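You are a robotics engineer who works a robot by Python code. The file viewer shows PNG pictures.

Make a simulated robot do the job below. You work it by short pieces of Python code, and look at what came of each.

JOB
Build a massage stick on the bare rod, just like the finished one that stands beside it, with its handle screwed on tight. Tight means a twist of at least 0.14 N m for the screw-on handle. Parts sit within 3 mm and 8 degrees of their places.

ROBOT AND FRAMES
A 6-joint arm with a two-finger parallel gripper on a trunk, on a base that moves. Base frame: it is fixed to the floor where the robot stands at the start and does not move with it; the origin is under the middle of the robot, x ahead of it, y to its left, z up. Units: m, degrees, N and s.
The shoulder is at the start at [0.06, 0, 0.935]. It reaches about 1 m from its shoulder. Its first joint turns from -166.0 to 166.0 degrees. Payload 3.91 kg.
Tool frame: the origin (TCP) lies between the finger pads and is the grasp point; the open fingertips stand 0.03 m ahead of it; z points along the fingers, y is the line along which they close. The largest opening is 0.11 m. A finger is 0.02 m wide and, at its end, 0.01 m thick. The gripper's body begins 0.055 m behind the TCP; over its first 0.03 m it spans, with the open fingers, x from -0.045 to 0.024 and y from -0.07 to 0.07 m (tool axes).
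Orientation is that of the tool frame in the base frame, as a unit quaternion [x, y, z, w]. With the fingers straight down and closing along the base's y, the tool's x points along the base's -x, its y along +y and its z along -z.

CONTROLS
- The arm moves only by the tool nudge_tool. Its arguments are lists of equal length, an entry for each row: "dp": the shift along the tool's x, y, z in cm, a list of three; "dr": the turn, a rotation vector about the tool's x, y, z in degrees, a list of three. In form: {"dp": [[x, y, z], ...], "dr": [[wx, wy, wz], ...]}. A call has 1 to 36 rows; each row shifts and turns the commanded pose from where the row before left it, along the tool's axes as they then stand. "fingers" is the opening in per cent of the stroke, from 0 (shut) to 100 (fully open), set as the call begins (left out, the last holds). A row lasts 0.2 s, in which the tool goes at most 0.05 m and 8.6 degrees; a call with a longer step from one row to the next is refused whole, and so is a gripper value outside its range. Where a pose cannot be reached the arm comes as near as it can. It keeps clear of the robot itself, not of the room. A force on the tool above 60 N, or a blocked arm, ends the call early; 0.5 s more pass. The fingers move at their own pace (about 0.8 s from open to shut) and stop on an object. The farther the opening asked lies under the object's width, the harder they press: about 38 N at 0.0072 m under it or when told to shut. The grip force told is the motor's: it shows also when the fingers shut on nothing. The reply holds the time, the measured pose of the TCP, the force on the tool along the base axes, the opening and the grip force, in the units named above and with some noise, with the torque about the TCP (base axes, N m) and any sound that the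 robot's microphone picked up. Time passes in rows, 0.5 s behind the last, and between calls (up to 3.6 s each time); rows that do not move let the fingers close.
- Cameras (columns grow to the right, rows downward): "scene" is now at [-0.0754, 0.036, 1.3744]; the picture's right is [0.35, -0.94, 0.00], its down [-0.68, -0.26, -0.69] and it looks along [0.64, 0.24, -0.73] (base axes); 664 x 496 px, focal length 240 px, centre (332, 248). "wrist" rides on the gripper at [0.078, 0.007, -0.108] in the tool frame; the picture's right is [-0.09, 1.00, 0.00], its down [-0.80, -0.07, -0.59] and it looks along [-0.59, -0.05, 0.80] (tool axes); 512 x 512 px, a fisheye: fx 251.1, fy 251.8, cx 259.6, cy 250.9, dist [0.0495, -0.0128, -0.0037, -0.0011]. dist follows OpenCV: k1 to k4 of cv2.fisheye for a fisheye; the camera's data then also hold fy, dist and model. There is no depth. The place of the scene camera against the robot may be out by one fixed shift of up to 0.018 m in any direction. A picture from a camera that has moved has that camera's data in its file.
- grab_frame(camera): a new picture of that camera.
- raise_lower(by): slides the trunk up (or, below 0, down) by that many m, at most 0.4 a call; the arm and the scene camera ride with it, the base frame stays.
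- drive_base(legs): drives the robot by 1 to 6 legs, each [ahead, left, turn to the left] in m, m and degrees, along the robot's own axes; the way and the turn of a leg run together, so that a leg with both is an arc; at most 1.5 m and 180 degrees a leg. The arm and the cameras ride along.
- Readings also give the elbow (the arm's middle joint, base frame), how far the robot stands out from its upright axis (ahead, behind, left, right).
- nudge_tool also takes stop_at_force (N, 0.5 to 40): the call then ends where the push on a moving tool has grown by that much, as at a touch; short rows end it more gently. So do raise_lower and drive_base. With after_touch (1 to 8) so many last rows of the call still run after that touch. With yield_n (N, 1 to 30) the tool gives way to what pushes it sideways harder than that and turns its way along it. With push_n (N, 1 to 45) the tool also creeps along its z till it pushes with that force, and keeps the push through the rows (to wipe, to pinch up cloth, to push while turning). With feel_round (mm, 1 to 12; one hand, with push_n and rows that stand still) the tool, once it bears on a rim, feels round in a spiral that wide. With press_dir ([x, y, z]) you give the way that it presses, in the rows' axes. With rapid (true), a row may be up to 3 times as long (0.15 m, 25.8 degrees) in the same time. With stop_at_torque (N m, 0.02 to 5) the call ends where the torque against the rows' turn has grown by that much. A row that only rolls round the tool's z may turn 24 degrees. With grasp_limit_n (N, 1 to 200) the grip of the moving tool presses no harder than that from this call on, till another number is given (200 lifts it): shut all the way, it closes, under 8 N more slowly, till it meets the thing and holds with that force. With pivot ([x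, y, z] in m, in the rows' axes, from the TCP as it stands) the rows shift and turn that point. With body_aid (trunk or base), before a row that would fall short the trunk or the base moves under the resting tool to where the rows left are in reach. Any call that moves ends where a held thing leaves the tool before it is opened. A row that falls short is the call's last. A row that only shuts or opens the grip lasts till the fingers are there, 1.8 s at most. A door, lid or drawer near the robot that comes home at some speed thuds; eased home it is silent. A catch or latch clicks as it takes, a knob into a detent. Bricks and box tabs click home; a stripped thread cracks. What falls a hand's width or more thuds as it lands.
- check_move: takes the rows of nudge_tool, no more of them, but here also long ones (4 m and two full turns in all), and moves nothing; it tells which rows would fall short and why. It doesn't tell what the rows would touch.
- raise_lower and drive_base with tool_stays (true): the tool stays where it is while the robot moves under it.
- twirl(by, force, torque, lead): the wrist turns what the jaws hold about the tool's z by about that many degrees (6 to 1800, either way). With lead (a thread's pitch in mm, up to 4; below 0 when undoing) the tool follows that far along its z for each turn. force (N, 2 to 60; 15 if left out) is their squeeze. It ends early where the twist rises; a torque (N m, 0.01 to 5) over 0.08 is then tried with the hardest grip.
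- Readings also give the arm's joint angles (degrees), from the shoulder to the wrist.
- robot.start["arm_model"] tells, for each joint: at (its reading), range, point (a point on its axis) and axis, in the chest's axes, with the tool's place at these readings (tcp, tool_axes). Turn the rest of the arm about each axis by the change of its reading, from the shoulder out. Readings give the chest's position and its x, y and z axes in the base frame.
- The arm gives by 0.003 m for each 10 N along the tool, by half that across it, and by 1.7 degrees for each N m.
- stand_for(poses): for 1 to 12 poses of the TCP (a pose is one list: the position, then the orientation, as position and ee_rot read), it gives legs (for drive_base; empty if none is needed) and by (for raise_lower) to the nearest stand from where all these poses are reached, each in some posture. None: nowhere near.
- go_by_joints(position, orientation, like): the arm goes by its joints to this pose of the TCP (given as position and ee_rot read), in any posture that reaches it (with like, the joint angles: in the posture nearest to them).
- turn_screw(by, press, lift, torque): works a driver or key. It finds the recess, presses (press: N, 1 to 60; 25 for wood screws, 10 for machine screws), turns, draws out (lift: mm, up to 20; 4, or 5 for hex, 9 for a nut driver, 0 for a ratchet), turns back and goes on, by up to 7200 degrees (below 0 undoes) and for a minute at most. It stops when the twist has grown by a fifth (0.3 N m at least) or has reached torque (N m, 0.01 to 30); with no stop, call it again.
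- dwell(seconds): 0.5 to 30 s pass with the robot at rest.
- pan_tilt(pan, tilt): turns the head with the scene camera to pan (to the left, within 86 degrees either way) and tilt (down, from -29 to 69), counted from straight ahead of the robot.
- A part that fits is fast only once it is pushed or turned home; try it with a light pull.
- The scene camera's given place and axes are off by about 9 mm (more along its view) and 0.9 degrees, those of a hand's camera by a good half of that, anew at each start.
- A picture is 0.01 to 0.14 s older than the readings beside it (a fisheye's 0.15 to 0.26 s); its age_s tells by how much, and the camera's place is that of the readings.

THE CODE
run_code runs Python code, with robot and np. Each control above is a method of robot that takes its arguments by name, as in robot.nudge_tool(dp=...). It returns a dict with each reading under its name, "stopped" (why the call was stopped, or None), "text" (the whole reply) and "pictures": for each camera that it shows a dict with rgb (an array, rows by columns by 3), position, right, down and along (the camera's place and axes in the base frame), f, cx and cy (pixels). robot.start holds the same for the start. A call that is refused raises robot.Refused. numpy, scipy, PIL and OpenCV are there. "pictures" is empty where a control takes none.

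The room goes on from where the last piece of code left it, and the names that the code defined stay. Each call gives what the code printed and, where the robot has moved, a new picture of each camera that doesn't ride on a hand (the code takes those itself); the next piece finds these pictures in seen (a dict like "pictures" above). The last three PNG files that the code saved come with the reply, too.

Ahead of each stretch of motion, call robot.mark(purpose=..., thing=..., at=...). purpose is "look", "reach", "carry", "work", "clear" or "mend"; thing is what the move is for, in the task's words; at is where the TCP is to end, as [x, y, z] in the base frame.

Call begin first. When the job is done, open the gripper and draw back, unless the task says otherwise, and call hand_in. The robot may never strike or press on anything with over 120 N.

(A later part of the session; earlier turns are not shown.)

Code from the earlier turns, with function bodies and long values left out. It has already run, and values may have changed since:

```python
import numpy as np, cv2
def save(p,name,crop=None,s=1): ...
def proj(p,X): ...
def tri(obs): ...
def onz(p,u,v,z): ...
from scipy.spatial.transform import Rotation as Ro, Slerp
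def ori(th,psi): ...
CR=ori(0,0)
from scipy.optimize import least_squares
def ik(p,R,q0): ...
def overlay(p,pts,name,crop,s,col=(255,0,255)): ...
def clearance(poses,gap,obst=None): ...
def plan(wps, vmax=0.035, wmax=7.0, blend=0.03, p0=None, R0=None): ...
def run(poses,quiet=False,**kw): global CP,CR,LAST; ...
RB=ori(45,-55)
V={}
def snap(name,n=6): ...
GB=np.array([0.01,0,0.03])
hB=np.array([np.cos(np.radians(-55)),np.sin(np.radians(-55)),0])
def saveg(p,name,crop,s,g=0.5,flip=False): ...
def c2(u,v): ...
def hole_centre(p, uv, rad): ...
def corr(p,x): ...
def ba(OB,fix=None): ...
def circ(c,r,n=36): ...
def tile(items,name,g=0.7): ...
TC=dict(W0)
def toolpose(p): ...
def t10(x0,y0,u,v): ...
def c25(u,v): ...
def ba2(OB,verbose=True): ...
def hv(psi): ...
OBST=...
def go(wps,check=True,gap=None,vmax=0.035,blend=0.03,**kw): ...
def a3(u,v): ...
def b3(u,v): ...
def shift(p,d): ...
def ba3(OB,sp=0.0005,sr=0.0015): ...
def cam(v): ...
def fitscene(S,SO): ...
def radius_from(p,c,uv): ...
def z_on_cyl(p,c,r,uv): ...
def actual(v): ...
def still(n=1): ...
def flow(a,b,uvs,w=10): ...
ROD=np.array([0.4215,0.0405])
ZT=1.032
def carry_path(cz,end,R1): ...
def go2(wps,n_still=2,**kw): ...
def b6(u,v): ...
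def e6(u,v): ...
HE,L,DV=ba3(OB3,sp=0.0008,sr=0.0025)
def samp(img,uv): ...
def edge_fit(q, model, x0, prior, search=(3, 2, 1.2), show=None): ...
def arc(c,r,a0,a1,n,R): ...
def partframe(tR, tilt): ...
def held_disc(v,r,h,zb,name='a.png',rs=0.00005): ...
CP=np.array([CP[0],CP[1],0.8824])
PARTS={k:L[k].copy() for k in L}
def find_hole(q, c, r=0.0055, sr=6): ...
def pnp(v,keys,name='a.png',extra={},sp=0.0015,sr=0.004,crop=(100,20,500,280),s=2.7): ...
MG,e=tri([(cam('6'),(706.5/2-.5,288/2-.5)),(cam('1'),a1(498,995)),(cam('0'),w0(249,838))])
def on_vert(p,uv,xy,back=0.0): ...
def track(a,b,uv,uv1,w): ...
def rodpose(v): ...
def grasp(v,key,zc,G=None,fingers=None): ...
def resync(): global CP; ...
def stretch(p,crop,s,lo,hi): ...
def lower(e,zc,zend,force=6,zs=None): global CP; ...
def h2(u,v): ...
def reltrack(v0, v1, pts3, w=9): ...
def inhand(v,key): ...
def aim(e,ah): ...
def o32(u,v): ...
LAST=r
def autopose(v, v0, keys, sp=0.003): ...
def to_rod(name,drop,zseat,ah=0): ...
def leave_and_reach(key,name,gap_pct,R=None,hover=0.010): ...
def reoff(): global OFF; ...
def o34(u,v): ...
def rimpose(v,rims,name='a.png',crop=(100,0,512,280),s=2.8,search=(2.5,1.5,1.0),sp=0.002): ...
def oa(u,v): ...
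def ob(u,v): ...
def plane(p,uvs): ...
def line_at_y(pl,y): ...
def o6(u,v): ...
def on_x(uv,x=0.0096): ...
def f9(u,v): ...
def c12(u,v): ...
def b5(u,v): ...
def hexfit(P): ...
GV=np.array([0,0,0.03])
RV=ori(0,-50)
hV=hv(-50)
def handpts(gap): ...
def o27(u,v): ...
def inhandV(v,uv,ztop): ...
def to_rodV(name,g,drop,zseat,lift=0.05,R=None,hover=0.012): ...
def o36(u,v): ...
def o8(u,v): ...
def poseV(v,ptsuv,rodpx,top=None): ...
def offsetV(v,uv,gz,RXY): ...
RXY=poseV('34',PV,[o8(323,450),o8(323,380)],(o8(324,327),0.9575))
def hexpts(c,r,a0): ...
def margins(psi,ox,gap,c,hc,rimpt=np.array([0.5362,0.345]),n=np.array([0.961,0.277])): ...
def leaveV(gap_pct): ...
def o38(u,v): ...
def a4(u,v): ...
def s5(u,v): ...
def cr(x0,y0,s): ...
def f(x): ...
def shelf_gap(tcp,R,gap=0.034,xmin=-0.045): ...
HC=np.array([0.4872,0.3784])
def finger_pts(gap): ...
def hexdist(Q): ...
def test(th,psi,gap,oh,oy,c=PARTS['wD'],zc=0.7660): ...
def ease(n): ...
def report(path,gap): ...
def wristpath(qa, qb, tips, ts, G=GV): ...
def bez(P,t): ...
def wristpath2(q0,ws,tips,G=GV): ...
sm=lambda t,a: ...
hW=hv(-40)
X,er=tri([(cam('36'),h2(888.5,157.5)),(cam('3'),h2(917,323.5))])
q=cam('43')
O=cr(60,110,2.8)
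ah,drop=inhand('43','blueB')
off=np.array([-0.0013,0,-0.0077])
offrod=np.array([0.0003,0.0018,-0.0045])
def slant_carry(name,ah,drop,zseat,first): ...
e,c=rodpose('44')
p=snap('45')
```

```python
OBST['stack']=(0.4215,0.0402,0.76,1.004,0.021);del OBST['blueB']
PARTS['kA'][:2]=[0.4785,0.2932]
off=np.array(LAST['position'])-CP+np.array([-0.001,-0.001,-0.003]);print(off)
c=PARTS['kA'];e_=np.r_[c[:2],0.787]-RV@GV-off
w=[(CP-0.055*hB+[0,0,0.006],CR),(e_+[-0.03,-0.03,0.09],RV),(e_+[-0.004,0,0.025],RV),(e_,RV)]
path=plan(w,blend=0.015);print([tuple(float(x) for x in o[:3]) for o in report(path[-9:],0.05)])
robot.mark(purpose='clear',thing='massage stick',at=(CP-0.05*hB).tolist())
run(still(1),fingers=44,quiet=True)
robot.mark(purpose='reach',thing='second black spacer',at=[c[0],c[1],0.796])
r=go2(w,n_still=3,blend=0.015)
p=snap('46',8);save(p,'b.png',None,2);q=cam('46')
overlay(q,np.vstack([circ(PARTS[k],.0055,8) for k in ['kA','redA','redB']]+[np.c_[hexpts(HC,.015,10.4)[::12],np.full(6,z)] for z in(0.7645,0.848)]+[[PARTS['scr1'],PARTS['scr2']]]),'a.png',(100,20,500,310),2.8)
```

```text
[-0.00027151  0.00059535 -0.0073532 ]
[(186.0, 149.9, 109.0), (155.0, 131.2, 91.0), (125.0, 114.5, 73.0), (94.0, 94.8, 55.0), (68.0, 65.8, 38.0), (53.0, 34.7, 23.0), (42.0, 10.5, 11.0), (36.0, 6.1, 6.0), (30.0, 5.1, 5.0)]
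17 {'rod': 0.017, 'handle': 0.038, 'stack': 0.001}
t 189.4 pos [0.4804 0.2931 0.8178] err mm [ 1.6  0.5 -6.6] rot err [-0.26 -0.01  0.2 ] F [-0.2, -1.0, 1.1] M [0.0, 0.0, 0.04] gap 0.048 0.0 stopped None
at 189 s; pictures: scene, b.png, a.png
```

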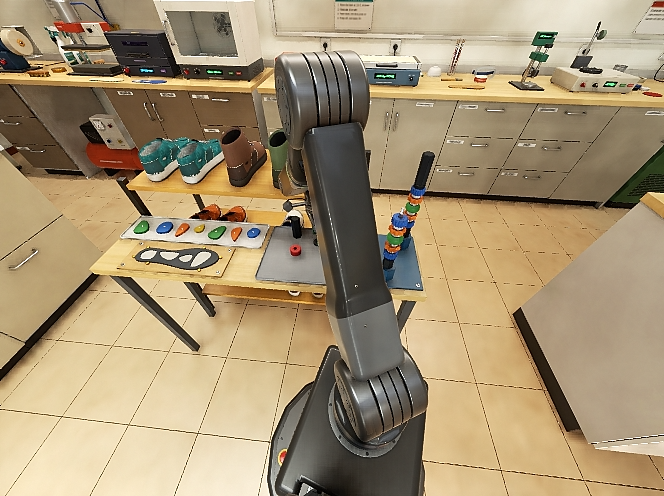

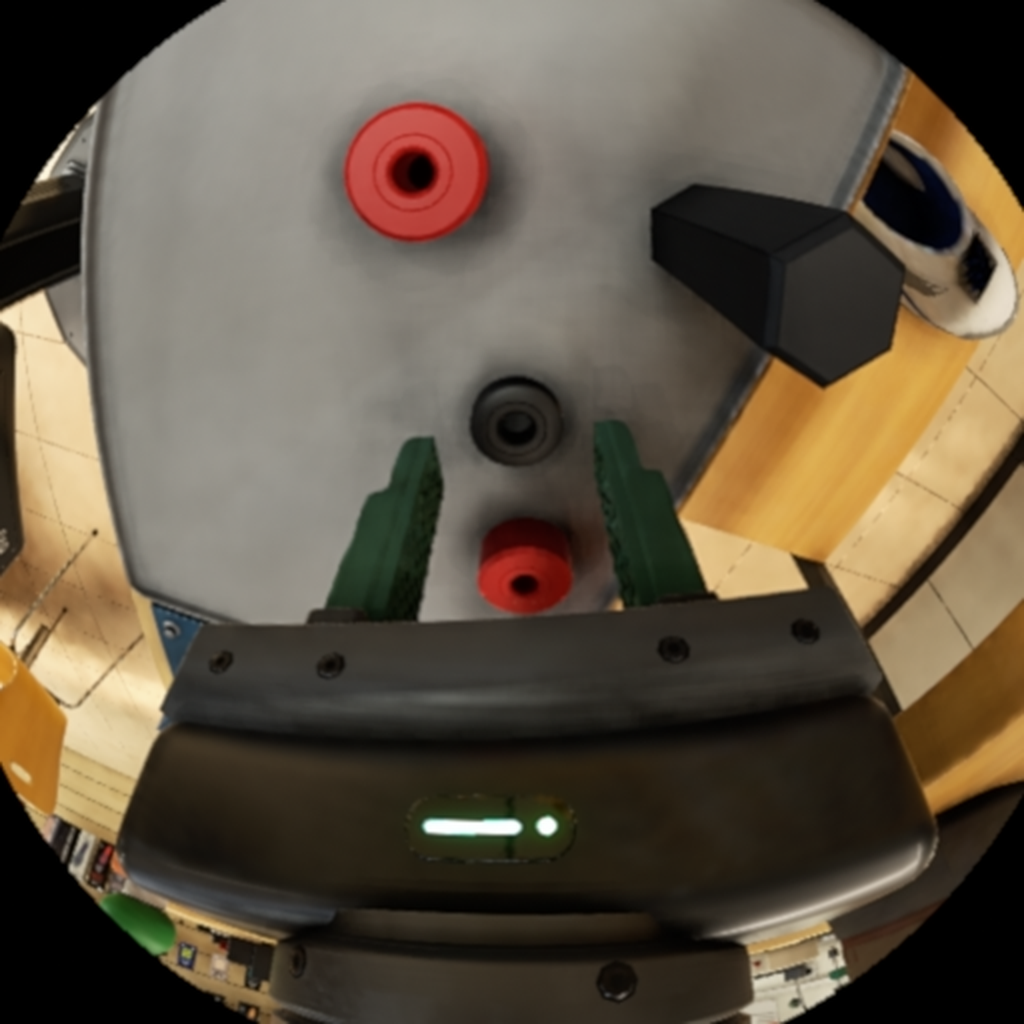

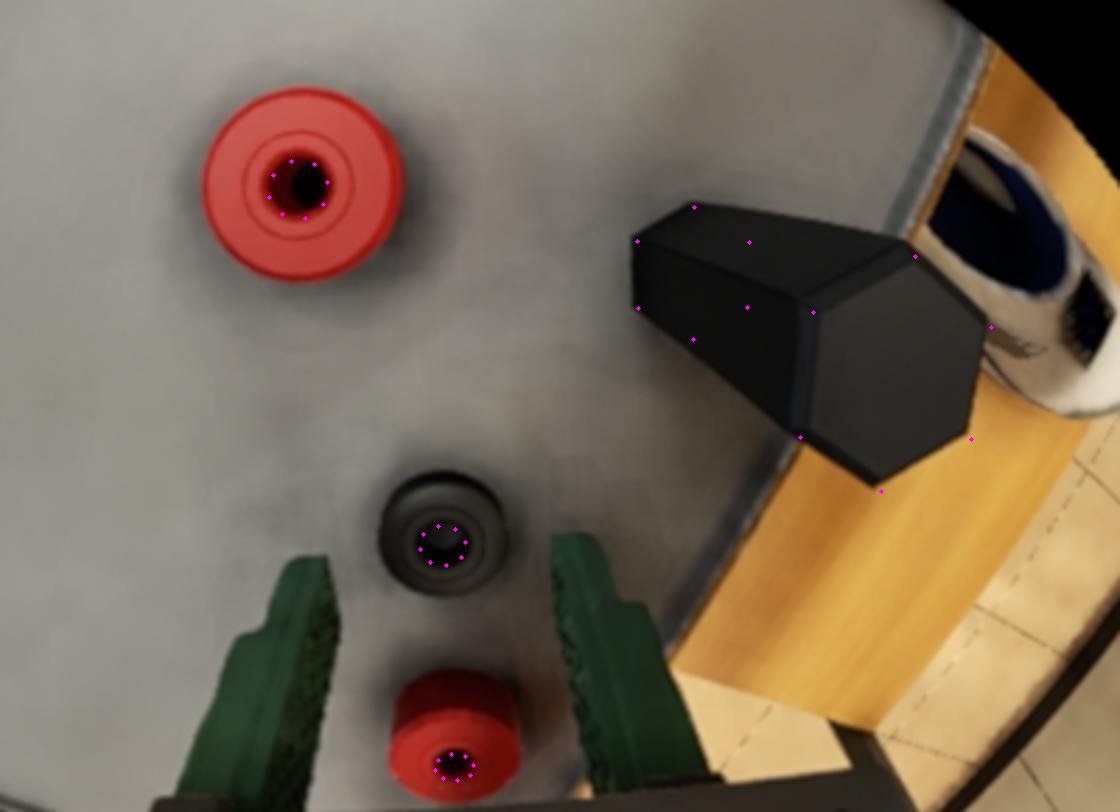

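```python
O=cr(100,20,2.8)
obs=pnp('46',[],extra={'redB':O(299,186),'kA':O(443,543),'redA':O(455,765),'scr1':h2(170,629)},sp=0.002)
q=cam('46')
for z in(0.847,0.848,0.849): print(z,hexfit([onz(q,*O(*uv),z) for uv in((818,312),(910,252),(986,320),(967,433),(877,484),(806,432))]))
r=grasp('46','kA',0.7664,G=GV)
p=snap('47',10);q=cam('47')
overlay(q,np.vstack([circ(PARTS[k],.0055,8) for k in ['kA','redA','redB']]+[[PARTS['scr1']]]),'a.png',(100,20,500,320),2.8)
saveg(p,'b.png',(220,190,300,270),10,0.5)
```

```text
pose fix [ 0.2 -0.4  0.3] [-0.09 -0.06  0.1 ] {'redB': [0.1, -0.1], 'kA': [-0.0, -0.1], 'redA': [-0.3, 0.1], 'scr1': [0.2, 0.1]}
corner minus commanded corner mm [ 0.8 -0.9 -6.2] rot [-0.42 -0.07  0.3 ]
0.847 (array([0.4874, 0.3784, 0.0146]), np.float64(11.1), np.float64(0.0004805869861647298))
0.848 (array([0.4867, 0.3782, 0.0144]), np.float64(11.1), np.float64(0.0004742848696199672))
0.849 (array([0.486 , 0.378 , 0.0142]), np.float64(11.1), np.float64(0.0004679827530752282))
shift [ -1.1   1.4 -21.8]
6 {'handle': 0.022}
t 191.0 pos [0.4784 0.2949 0.7952] err mm [ 0.8  0.9 -7.4] rot err [-0.26 -0.01  0.2 ] F [-0.4, -0.3, -0.3] M [-0.03, 0.01, -0.02] gap 0.048 0.1 stopped None
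t 192.3 pos [0.4789 0.2951 0.7949] err mm [ 1.3  1.1 -7.7] rot err [-0.57  0.14  0.31] F [0.0, 0.0, -0.1] M [-0.01, -0.02, 0.02] gap 0.0305 38.0 stopped None
at 192 s; pictures: scene, a.png, b.png
```

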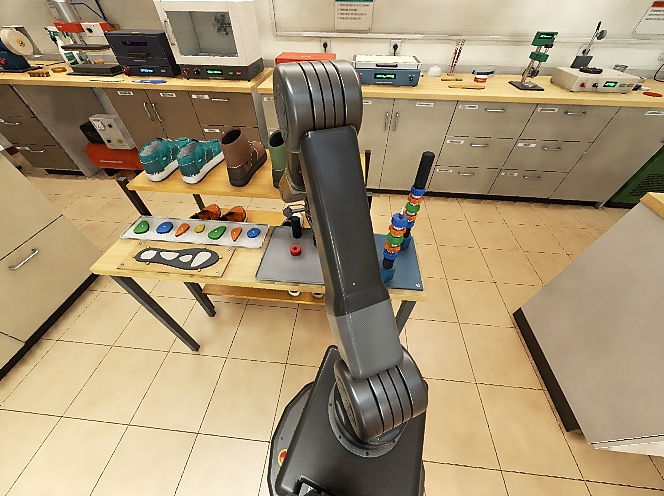

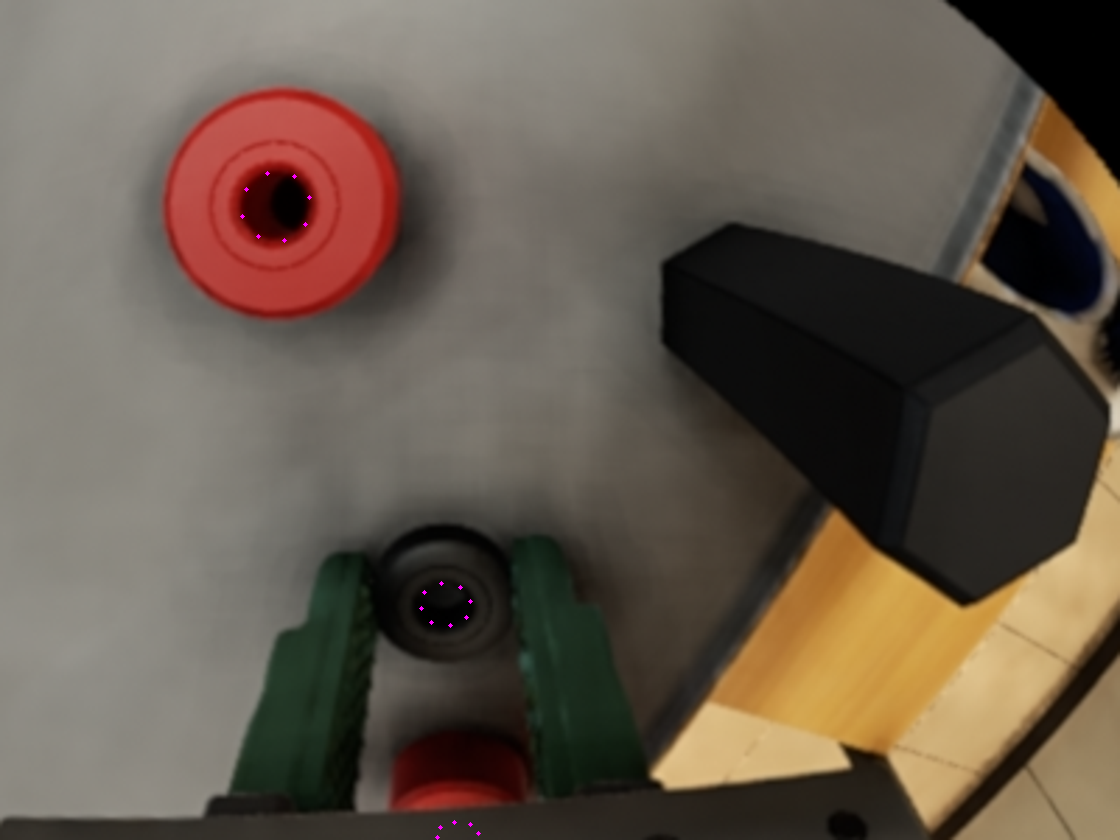

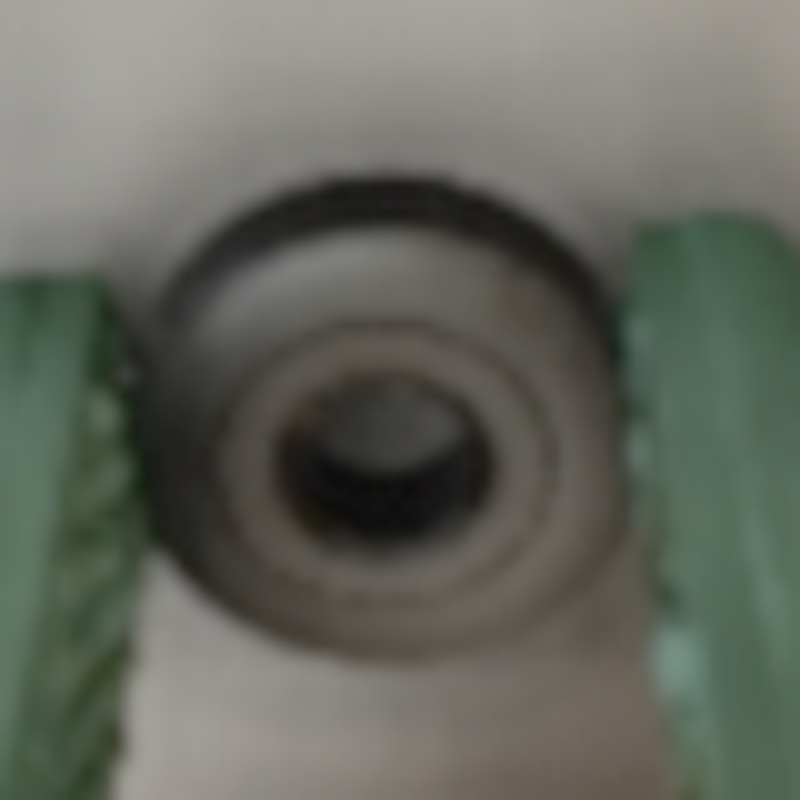

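```python
uvk=cr(220,190,10)(386,465)
obs=pnp('47',[],extra={'redB':O(275,205),'kA':uvk},sp=0.001)
g,drop=inhandV('47',uvk,0.7736)
off=np.array([0.001,0.0005,-0.0072]);offrodV=np.array([0.001,0.0008,-0.0052])
endp=np.r_[RXY,ZT+0.011+drop]-RV@np.array([g[0],g[1],0.03])-offrodV
w=[(CP+[-0.012,-0.004,0.05],RV),(endp+[0.005,0.085,0.006],RV),(endp,RV)]
path=plan(w);print([tuple(float(x) for x in o[:3]) for o in report(path[:9],0.031)])
robot.mark(purpose='carry',thing='second black spacer',at=[RXY[0],RXY[1],1.036])
r=go2(w,n_still=3)
p=snap('48',10);q=cam('48')
overlay(q,np.vstack([circ(PARTS[k],.0055,8) for k in ['redA']]+[[PARTS['scr1'],PARTS['scr2'],PARTS['scr3']],[np.r_[RXY,z] for z in(1.004,1.014,1.024,1.0313)]]),'a.png',(150,40,470,300),3.6)
saveg(p,'b.png',(220,140,300,270),8,0.6)
```

```text
pose fix [ 0.3 -0.  -0.6] [ 0.04 -0.01  0.22] {'redB': [-0.1, 0.1], 'kA': [0.1, -0.1]}
corner minus commanded corner mm [-0.2 -0.2 -7.5] rot [-0.54  0.2   0.4 ]
hole in tool mm [-1.24  0.2  21.54] hangs 0.63
[(20.0, 6.3, 6.0), (33.0, 11.3, 11.0), (52.0, 20.8, 20.0), (71.0, 45.5, 29.0), (94.0, 73.5, 39.0), (121.0, 102.1, 49.0), (151.0, 119.7, 58.0), (182.0, 138.5, 68.0), (213.0, 160.4, 78.0)]
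18 {'rod': 0.019, 'handle': 0.025}
t 195.9 pos [0.4219 0.0424 1.0741] err mm [ 2.3  2.2 -4.7] rot err [-0.57  0.14  0.31] F [0.2, -0.2, -0.3] M [0.0, 0.0, -0.01] gap 0.0305 37.5 stopped None
at 196 s; pictures: scene, a.png, b.png
```

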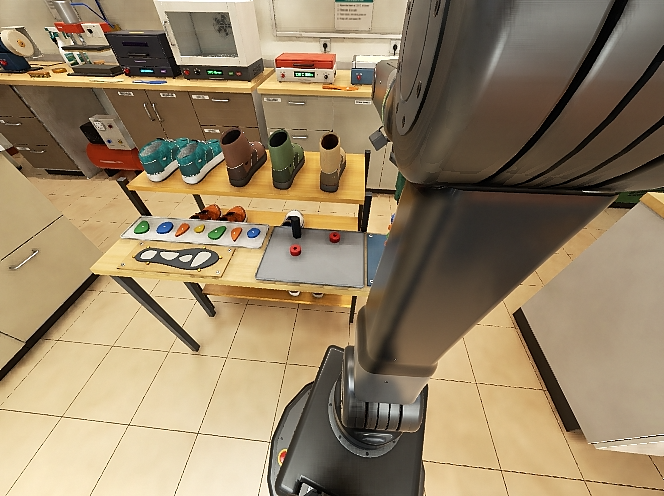

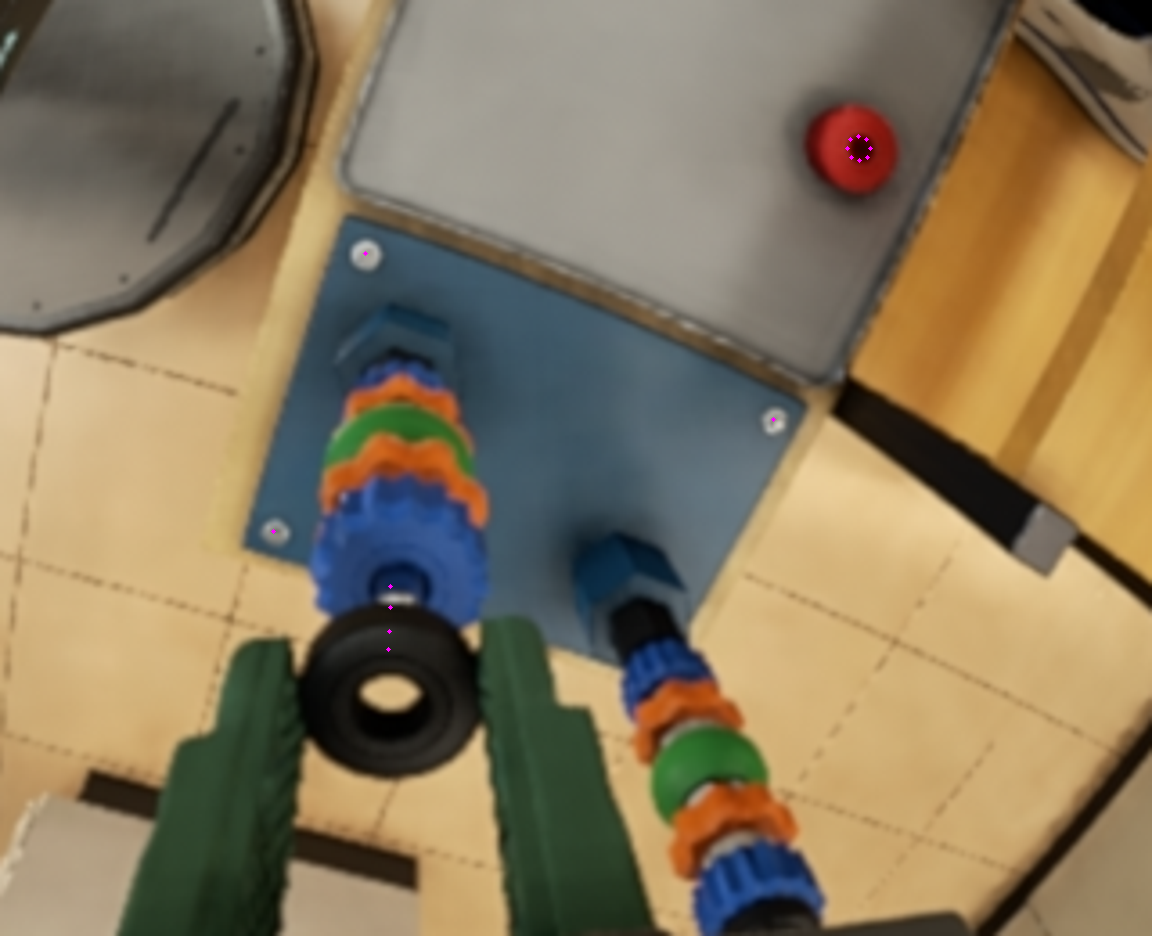

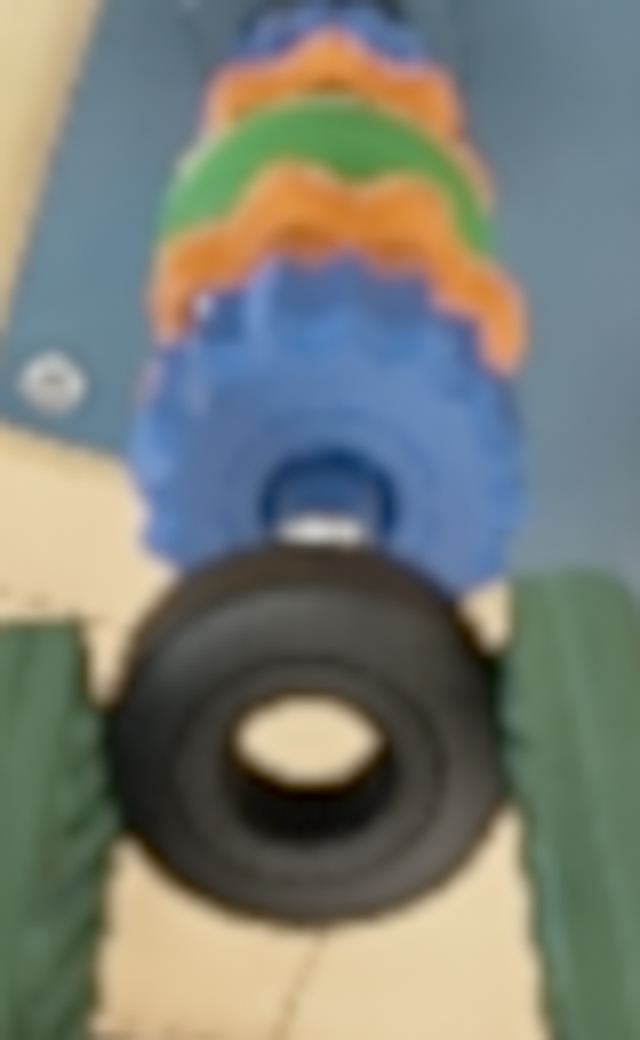

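```python
q34=cam('34');REF2=[]
for k in('scr1','scr2','scr3','redA'): REF2.append((proj(q34,PARTS[k]),PARTS[k],7))
for uv in[(320,193),(334,224),(340,236),(346,250),(352,266),(359,284)]: REF2.append((np.array(uv),on_vert(q34,uv,MG[:2],0.012),11))
uv=(437,188);REF2.append((np.array(uv),onz(q34,*uv,0.918),10))
for uv in[(81,219),(34,218),(100,275),(165,135),(425,225)]: REF2.append((np.array(uv),onz(q34,*uv,0.0),10))
uv=(259,131);REF2.append((np.array(uv),onz(q34,*uv,0.775),9))
def rodposeV(v):
    q=corr(V[v],HE);X=[];U=[]
    for uv,P,w in REF2:
        u,cc=track(V['34'],V[v],uv,proj(q,P),w)
        if cc>0.8: X.append(P);U.append(u+proj(q34,P)-uv)
    X=np.array(X);U=np.array(U)
    s_=least_squares(lambda d:np.r_[(proj(corr(shift(V[v],d),HE),X)-U).ravel()/0.2,d[:3]/0.002,d[3:]/0.005],np.zeros(6),x_scale=.001,loss='cauchy');DV[v]=s_.x
    print(len(X),'features, median res',round(np.median(np.abs(s_.fun[:-6]))*.2,2),np.round(s_.x[:3]*1000,1))
rodposeV('48');e,c=offsetV('48',o8(310,773),g[2],RXY);q=cam('48')
print('blue hole',np.round((onz(q,*o8(329,505),1.0035)[:2]-RXY)*1000,2),'rod px pred',(proj(q,np.r_[RXY,1.013])+.5-[220,140])*8,c)
```

```text
17 features, median res 0.08 [-1.9 -0.8  0.3]
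hole in tool [-1.34  0.28 21.54] world [0.42   0.041  1.0529] rod is ahead 1.61 side 0.73 tilt [-0.41  0.1   0.16]
blue hole [0.42 0.14] rod px pred [324.11264612 548.67158656] [0.41886474 0.04175501 1.04446726]
at 196 s; pictures: none, as the robot has not moved
```

```python
r=lower(e,c[2],1.0048,force=5,zs=[0.002,0.004,0.007,0.010,0.013,0.016,0.020,0.025,0.03])
p=snap('49',10);saveg(p,'b.png',(200,140,400,320),5,0.6)
```

```text
t 199.5 went 0.0388 of 0.0397 corner now 1.0057 pos [0.4221, 0.0416, 1.0353] F [-0.2, 0.3, 0.5] [0.01, 0.01, 0.0] gap 0.0305 | stopped in row 15: the force on the tool of 15 rows
{'stopped in row 15': "the force on the tool changed by as much as was asked; the commanded pose now lies on the row's line, as far along as the tool got"}
at 199 s; pictures: scene, b.png
```

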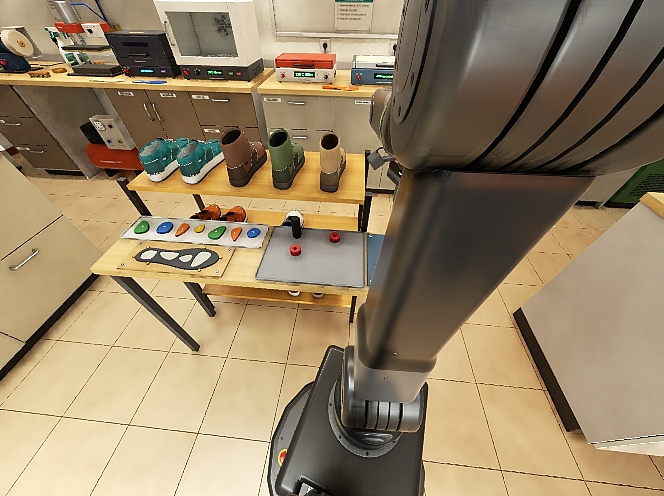

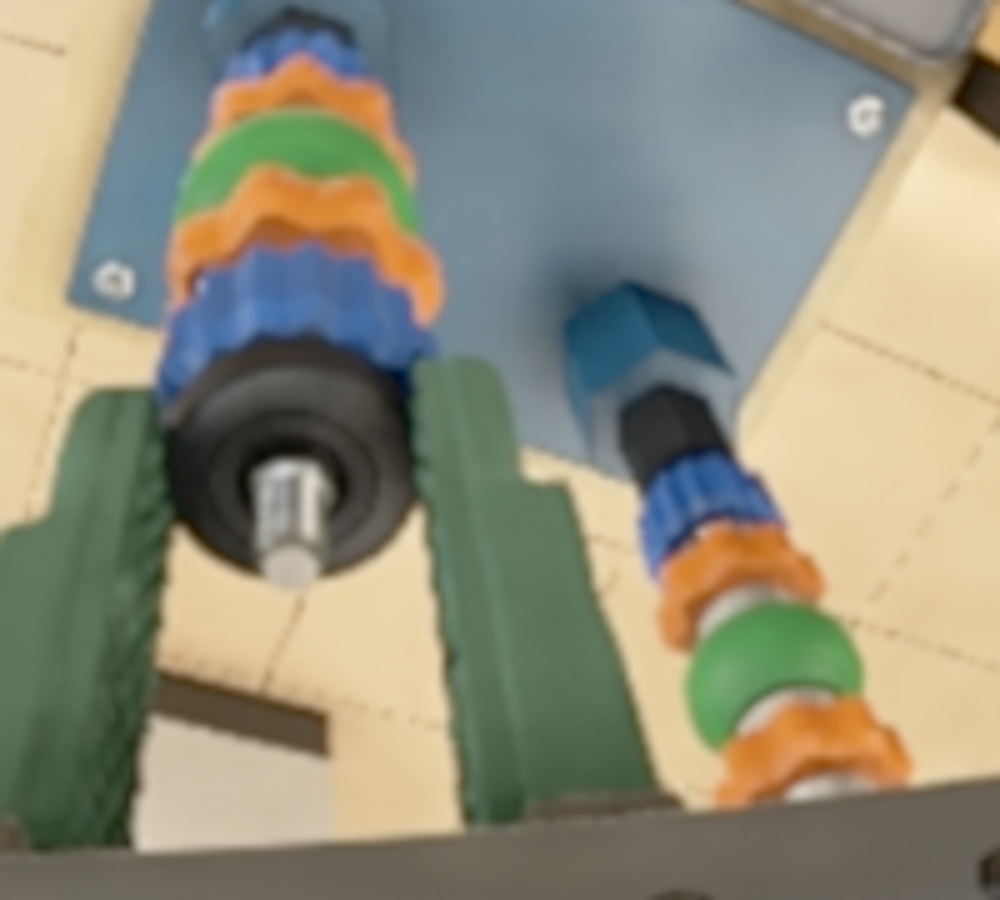

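```python
OBST['stack']=(0.4215,0.0402,0.76,1.013,0.021)
RH=ori(0,10.7);hH=hv(10.7);HC=np.array([0.4871,0.3783]);PARTS['handle']=np.r_[HC,0.8475]
off=np.array([0.0005,0.0005,-0.007])
print([shelf_gap(np.r_[HC,z],RH,0.044) for z in(0.89,0.85,0.838)])
robot.mark(purpose='clear',thing='massage stick',at=(CP+[0,0,0.04]).tolist())
run(still(1),fingers=40,quiet=True)
robot.mark(purpose='reach',thing='handle',at=[HC[0],HC[1],0.838])
e_=np.r_[HC,0.862]-RH@GV-off
w=[(CP-0.02*hV+[0,0,0.04],CR),(e_+[-0.035,-0.05,0.06],RH),(e_+[-0.003,0,0.015],RH),(e_,RH)]
path=plan(w,blend=0.015);print([tuple(float(x) for x in o[:3]) for o in report(path[-7:],0.044)])
r=go2(w,n_still=3,blend=0.015)
p=snap('50',10);save(p,'b.png',None,2);q=cam('50')
overlay(q,np.vstack([circ(PARTS[k],.0055,8) for k in ['redA','redB']]+[np.c_[hexpts(HC,.015,10.7)[::12],np.full(6,z)] for z in(0.7645,0.8475)]+[[PARTS['scr1'],PARTS['scr2'],PARTS['dot']]]),'a.png',(60,50,480,300),2.7)
saveg(V['45'],'c.png',(235,235,285,295),14,0.9)
```

```text
[(np.float64(46.1), array([-0.01 ,  0.038, -0.005])), (np.float64(10.3), array([-0.045,  0.072, -0.055])), (np.float64(8.6), array([-0.045,  0.072, -0.055]))]
[(117.0, 120.7, 65.0), (96.0, 107.8, 60.0), (76.0, 94.6, 50.0), (54.0, 74.0, 32.0), (35.0, 56.0, 14.0), (22.0, 47.4, 6.0), (17.0, 46.1, 4.0)]
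19 {'rod': 0.016, 'handle': 0.022, 'stack': 0.003}
t 204.1 pos [0.4874 0.3794 0.8927] err mm [ 0.8  1.6 -6.3] rot err [-0.45 -0.16  0.2 ] F [0.4, 0.1, 0.0] M [-0.01, 0.0, 0.0] gap 0.0437 0.2 stopped None
at 204 s; pictures: scene, b.png, a.png, c.png
```

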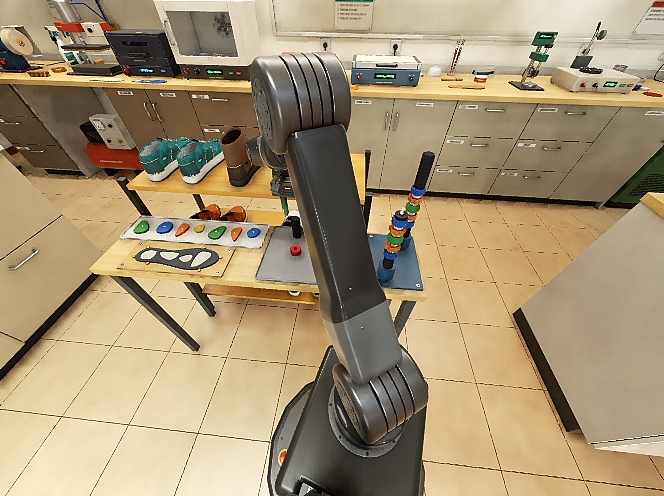

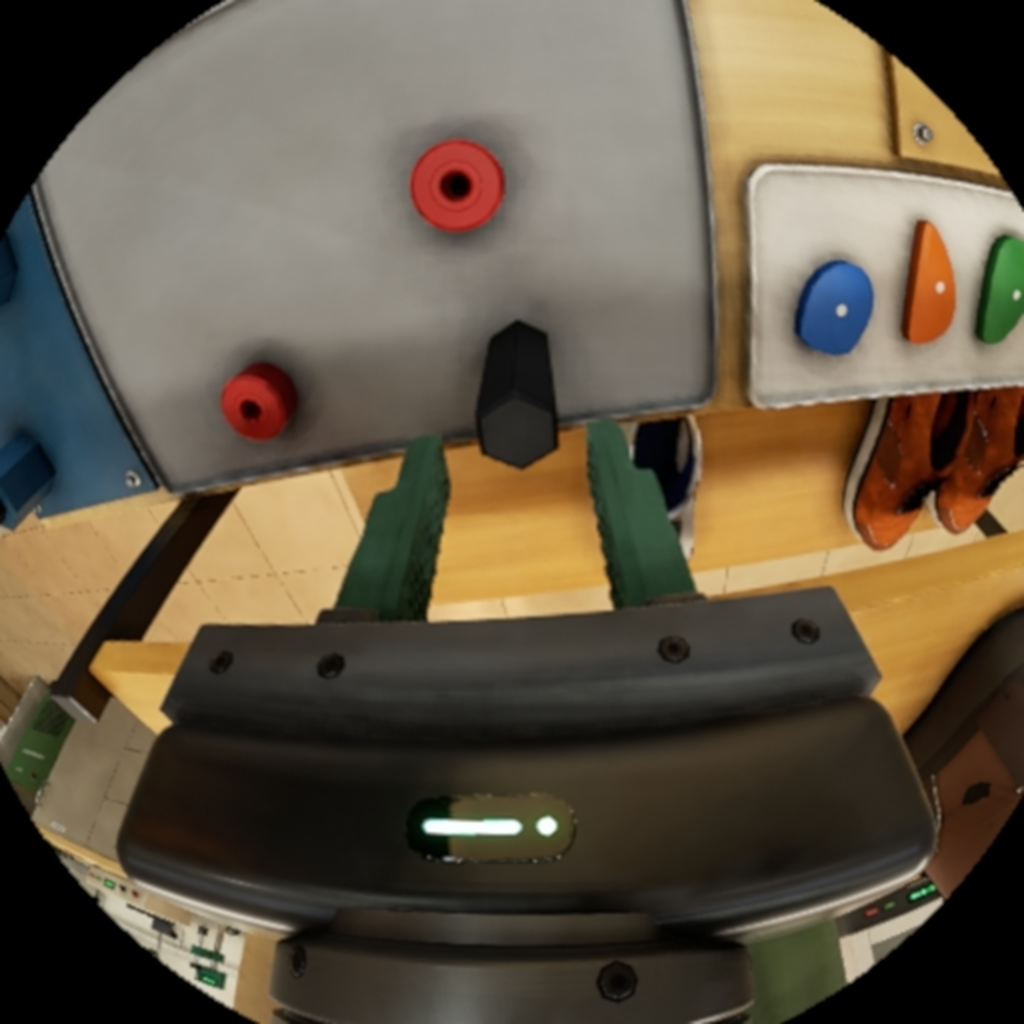

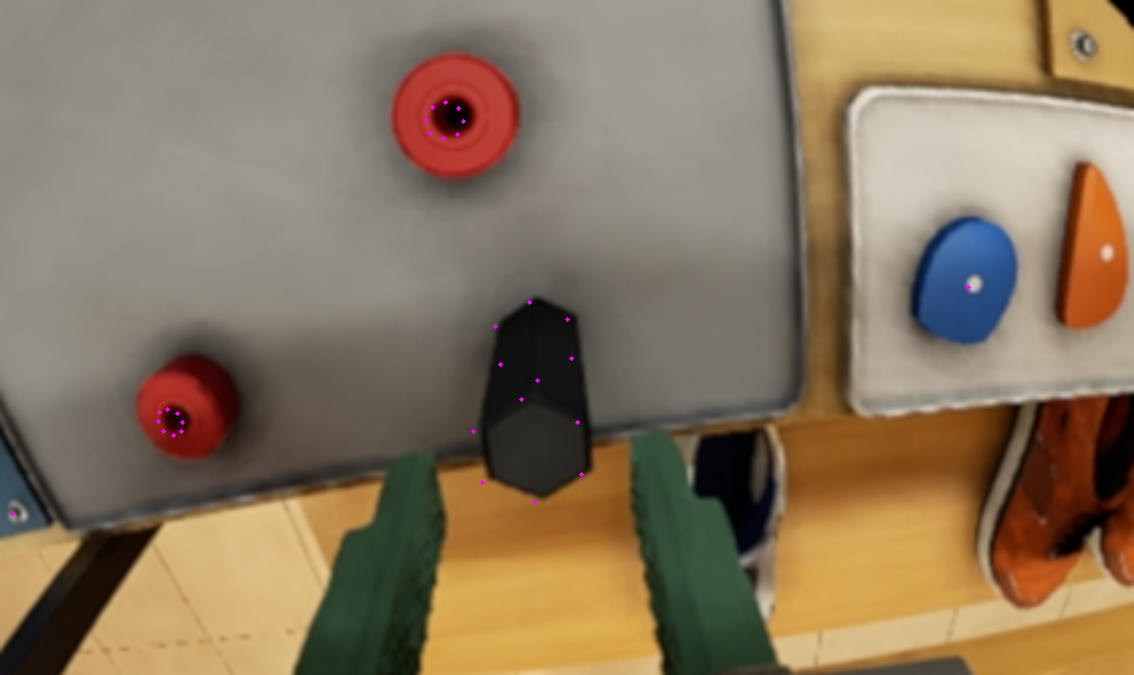

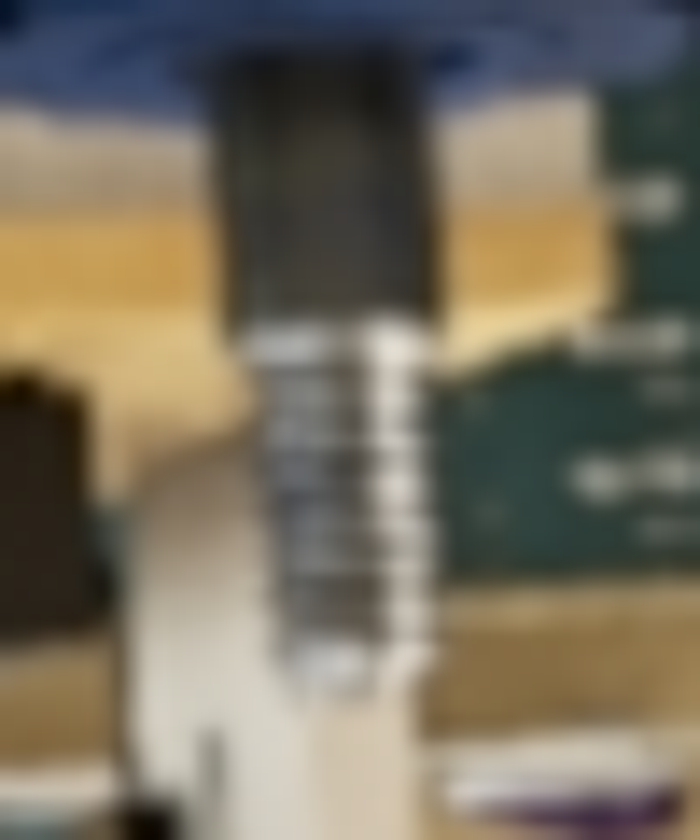

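```python
O=cr(60,50,2.7)
obs=pnp('50',[],extra={'redB':O(453,116),'redA':O(175,420),'dot':O(974,284),'scr2':O(17,512)},sp=0.002)
q=cam('50')
def hexmodel(x):
    v=x[:2]+x[3]*np.c_[np.cos(x[2]+np.pi/3*np.arange(7)),np.sin(x[2]+np.pi/3*np.arange(7))];out=[]
    def seg(a,b): return np.linspace(a,b,12)[2:-2]
    out+=[seg(np.r_[v[i],0.7645],np.r_[v[i+1],0.7645]) for i in(2,3)]
    out+=[seg(np.r_[v[i],x[4]],np.r_[v[i+1],x[4]]) for i in(5,0)]
    out+=[np.linspace(np.r_[v[i],0.775],np.r_[v[i],0.84],14) for i in(2,4)]
    return out
x,sd,rms=edge_fit(q,hexmodel,[HC[0],HC[1],np.radians(10.7),0.0152,0.847],[.002,.002,.05,.0004,.002],show=('a.png',(225,150,295,245),10));print(np.round(x,4),np.degrees(x[2]),np.round(sd*1000,2),rms)
for v,(u0,u1,v0,v1) in {'7':(253,263,236,259),'45':(256,264,261,282),'41':(258,267,284,305)}.items():
    a=np.asarray(V[v]['rgb']).mean(2)[v0:v1,u0:u1];a=a-a.mean(0);a=a*np.hanning(len(a))[:,None]
    fr=np.arange(0.15,0.5,0.005);P=[(np.abs(np.exp(-2j*np.pi*f_*np.arange(len(a)))@a)**2).sum() for f_ in fr];print(v,'period px',round(1/fr[np.argmax(P)],2),'mm',round(0.146/251.8*1000/fr[np.argmax(P)],2))
```

```text
pose fix [ 1.3 -2.4  0.4] [ 0.01 -0.   -0.12] {'redB': [-0.2, 0.3], 'redA': [0.3, -0.2], 'dot': [0.2, -0.0], 'scr2': [-0.4, -0.0]}
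corner minus commanded corner mm [-0.3 -0.1 -5.2] rot [-0.39 -0.04 -0.08]
[0.487  0.3781 0.1825 0.0159 0.847 ] 10.45840024487807 [ 0.11  0.06 10.14  0.06  0.28] 0.10199705563897703
7 period px 3.08 mm 1.78
45 period px 2.99 mm 1.73
41 period px 6.67 mm 3.87
at 204 s; pictures: a.png
```

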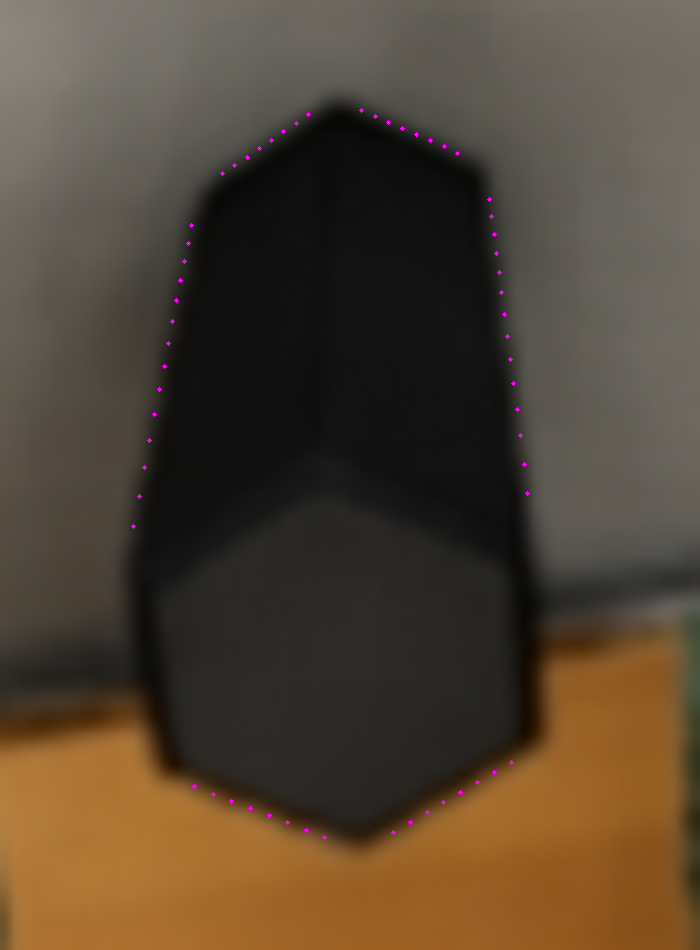

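```python
HC=x[:2].copy();Rfix=Ro.from_rotvec(np.radians([0.4,-0.03,0])).as_matrix();RH2=Rfix@RH
tp,tR=actual('50');d=np.r_[HC,0.810]-(tp+tR@GV);print(np.round(d*1000,2))
tip0=CP+CR@GV;tgt=tip0+d-RH2@GV
r=go2([(np.r_[tgt[:2],CP[2]-0.008],RH2),(tgt,RH2)],n_still=2,vmax=0.01,blend=0.004,stop_at_force=4)
p=snap('51',10);q=cam('51')
overlay(q,np.vstack([circ(PARTS[k],.0055,8) for k in ['redA','redB']]+[[PARTS['scr2'],PARTS['dot']]]),'b.png',(40,50,490,320),2.5)
```

```text
[  0.69   0.37 -53.81]
10 {'handle': 0.006}
t 207.1 pos [0.487  0.3789 0.8382] err mm [-0.3  0.9 -7. ] rot err [-0.41  0.14  0.08] F [0.5, 0.0, 0.3] M [0.02, -0.01, -0.03] gap 0.0437 0.0 stopped None
at 207 s; pictures: scene, b.png
```

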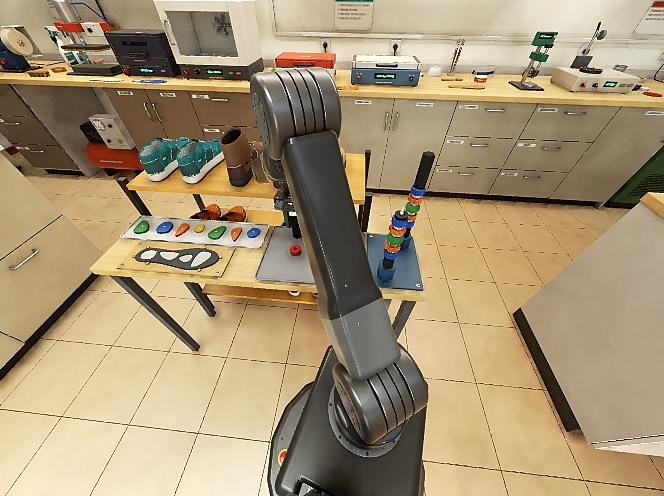

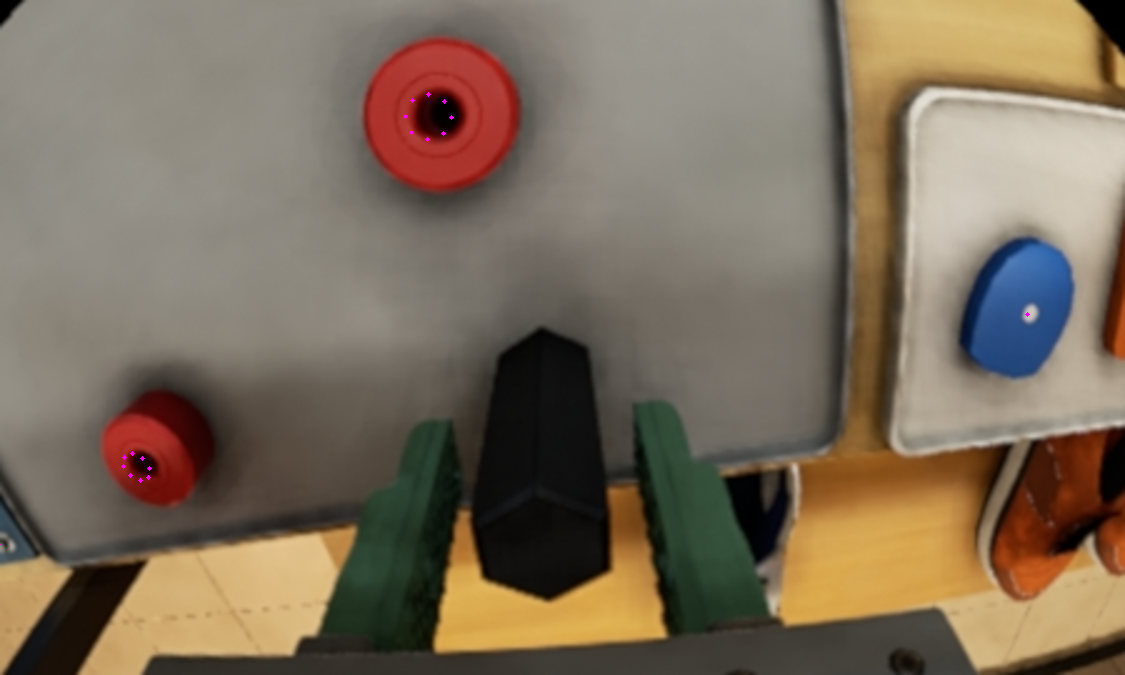

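```python
O=cr(40,50,2.5)
obs=pnp('51',[],extra={'redB':O(438,115),'redA':O(143,465),'dot':O(1031,313),'scr2':O(6,544)},sp=0.002)
q=cam('51')
x,sd,rms=edge_fit(q,hexmodel,[HC[0],HC[1],np.radians(10.5),0.0159,0.847],[.002,.002,.05,.0002,.0004],show=('a.png',(215,170,300,300),8));print(np.round(x,4),np.round(sd*1000,2),rms)
tp,tR=actual('51')
for z in(0.7645,0.81,0.847): print(z,np.round(tR.T@(np.r_[x[:2],z]-tp)*1000,2))
print('tool z',np.round(tR[:,2],4),'yaw diff',np.degrees(np.arctan2(-tR[1,0],-tR[0,0])-x[2]))
```

```text
pose fix [ 0.6 -2.2  1.1] [-0.07  0.05 -0.15] {'redB': [-0.1, 0.1], 'redA': [0.2, 0.1], 'dot': [0.1, -0.1], 'scr2': [-1.1, -0.3]}
corner minus commanded corner mm [-1.2 -0.2 -6.6] rot [-0.39  0.28 -0.11]
[0.4873 0.3778 0.1745 0.016  0.8469] [0.09 0.05 8.91 0.05 0.14] 0.12280818021285818
0.7645 [-1.35 -0.4  74.03]
0.81 [-1.16 -0.36 28.53]
0.847 [-1.   -0.33 -8.47]
tool z [-4.3e-03  1.0e-04 -1.0e+00] yaw diff 0.5949023781868744
at 207 s; pictures: a.png
```

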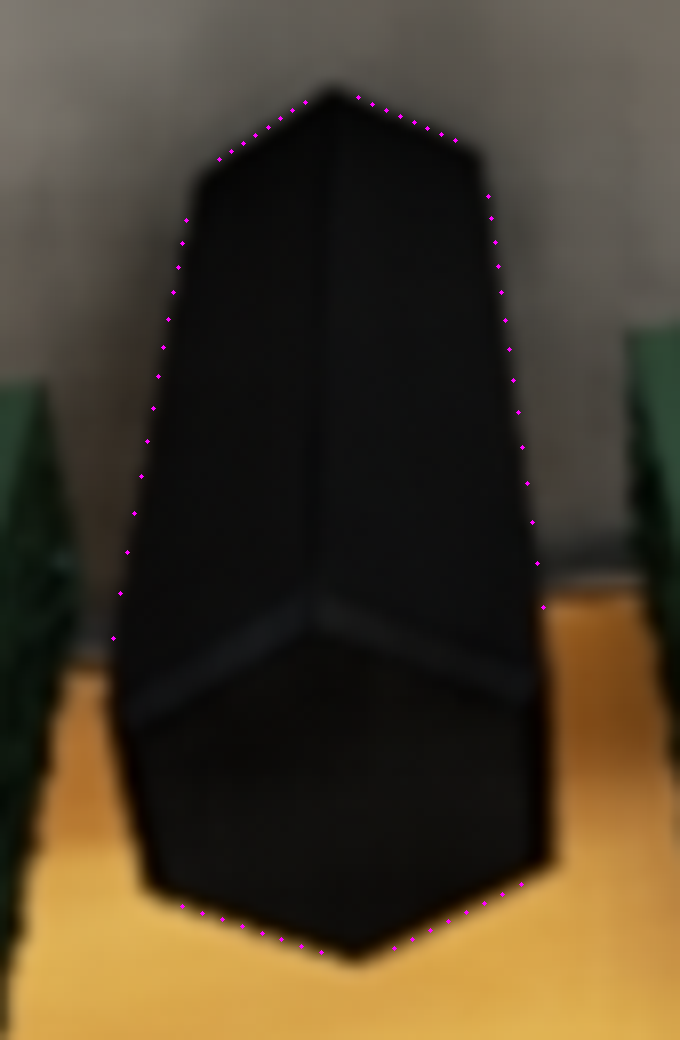

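```python
HCf=x[:2].copy();d=np.r_[HCf,0.81]-(tp+tR@np.array([0,0,0.0285]));d[2]=0
r=run([(CP+d,CR)])
r=run(still(1),fingers=0)
p=snap('52',12)
def inhand_hex(v,z_top,name='a.png',x0=(0,0,0,0,0)):
    # fit the held handle in the tool frame: x, y at the pads, two tilts, turn; fixed size
    qt=dict(corr(TC,HE));qt['rgb']=V[v]['rgb']
    def model(x):
        R=Ro.from_rotvec([x[2],x[3],x[4]]).as_matrix();c=np.array([x[0],x[1],0.01])
        vv=0.016*np.c_[np.cos(np.pi/3*np.arange(-1,7)),np.sin(np.pi/3*np.arange(-1,7))];zt=z_top+x[5]-0.01;zb=zt+0.0825
        def P(i,z): return c+R@np.r_[vv[i+1],z]
        seg=lambda a,b,n=12,k=2:np.linspace(a,b,n)[k:-k]
        return [seg(P(-1,zb),P(0,zb)),seg(P(0,zb),P(1,zb)),seg(P(2,zt),P(3,zt)),seg(P(3,zt),P(4,zt)),seg(P(-1,zb),P(-1,0.028),10,1),seg(P(1,zb),P(1,0.028),10,1)]
    x,sd,rms=edge_fit(qt,model,list(x0)+[0],[.002,.001,.006,.02,.02,.0004],show=(name,(215,170,300,300),8))
    R=Ro.from_rotvec(x[2:5]).as_matrix();b=np.array([x[0],x[1],0.01])+R@[0,0,z_top+x[5]-0.01+0.0825]
    print('at pads mm',np.round(x[:2]*1000,2),'tilts deg',np.round(np.degrees(x[2:5]),2),'dz',round(x[5]*1000,2),'bottom',np.round(b*1000,2),'sd',np.round(sd*1000,2),'rms',round(rms,2));return b,R,x
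b,Rh,xh=inhand_hex('52',-0.0085)
```

```text
t 207.5 pos [0.4893 0.379  0.8383] err mm [ 0.8  1.2 -6.9] rot err [-0.41  0.14  0.08] F [0.7, 0.0, 0.4] M [0.0, -0.01, 0.01] gap 0.0437 0.0 stopped None
t 208.5 pos [0.4894 0.3793 0.8384] err mm [ 0.9  1.5 -6.8] rot err [-0.54  0.25  0.08] F [0.5, -0.6, -0.3] M [-0.01, 0.02, 0.03] gap 0.0272 38.0 stopped None
at pads mm [0.35 0.03] tilts deg [-0.01 -0.42  0.11] dz 0.43 bottom [-1.200e-01  4.000e-02  7.442e+01] sd [0.39 0.09 1.77 4.19 8.23 0.42] rms 0.1
at 209 s; pictures: scene, a.png
```

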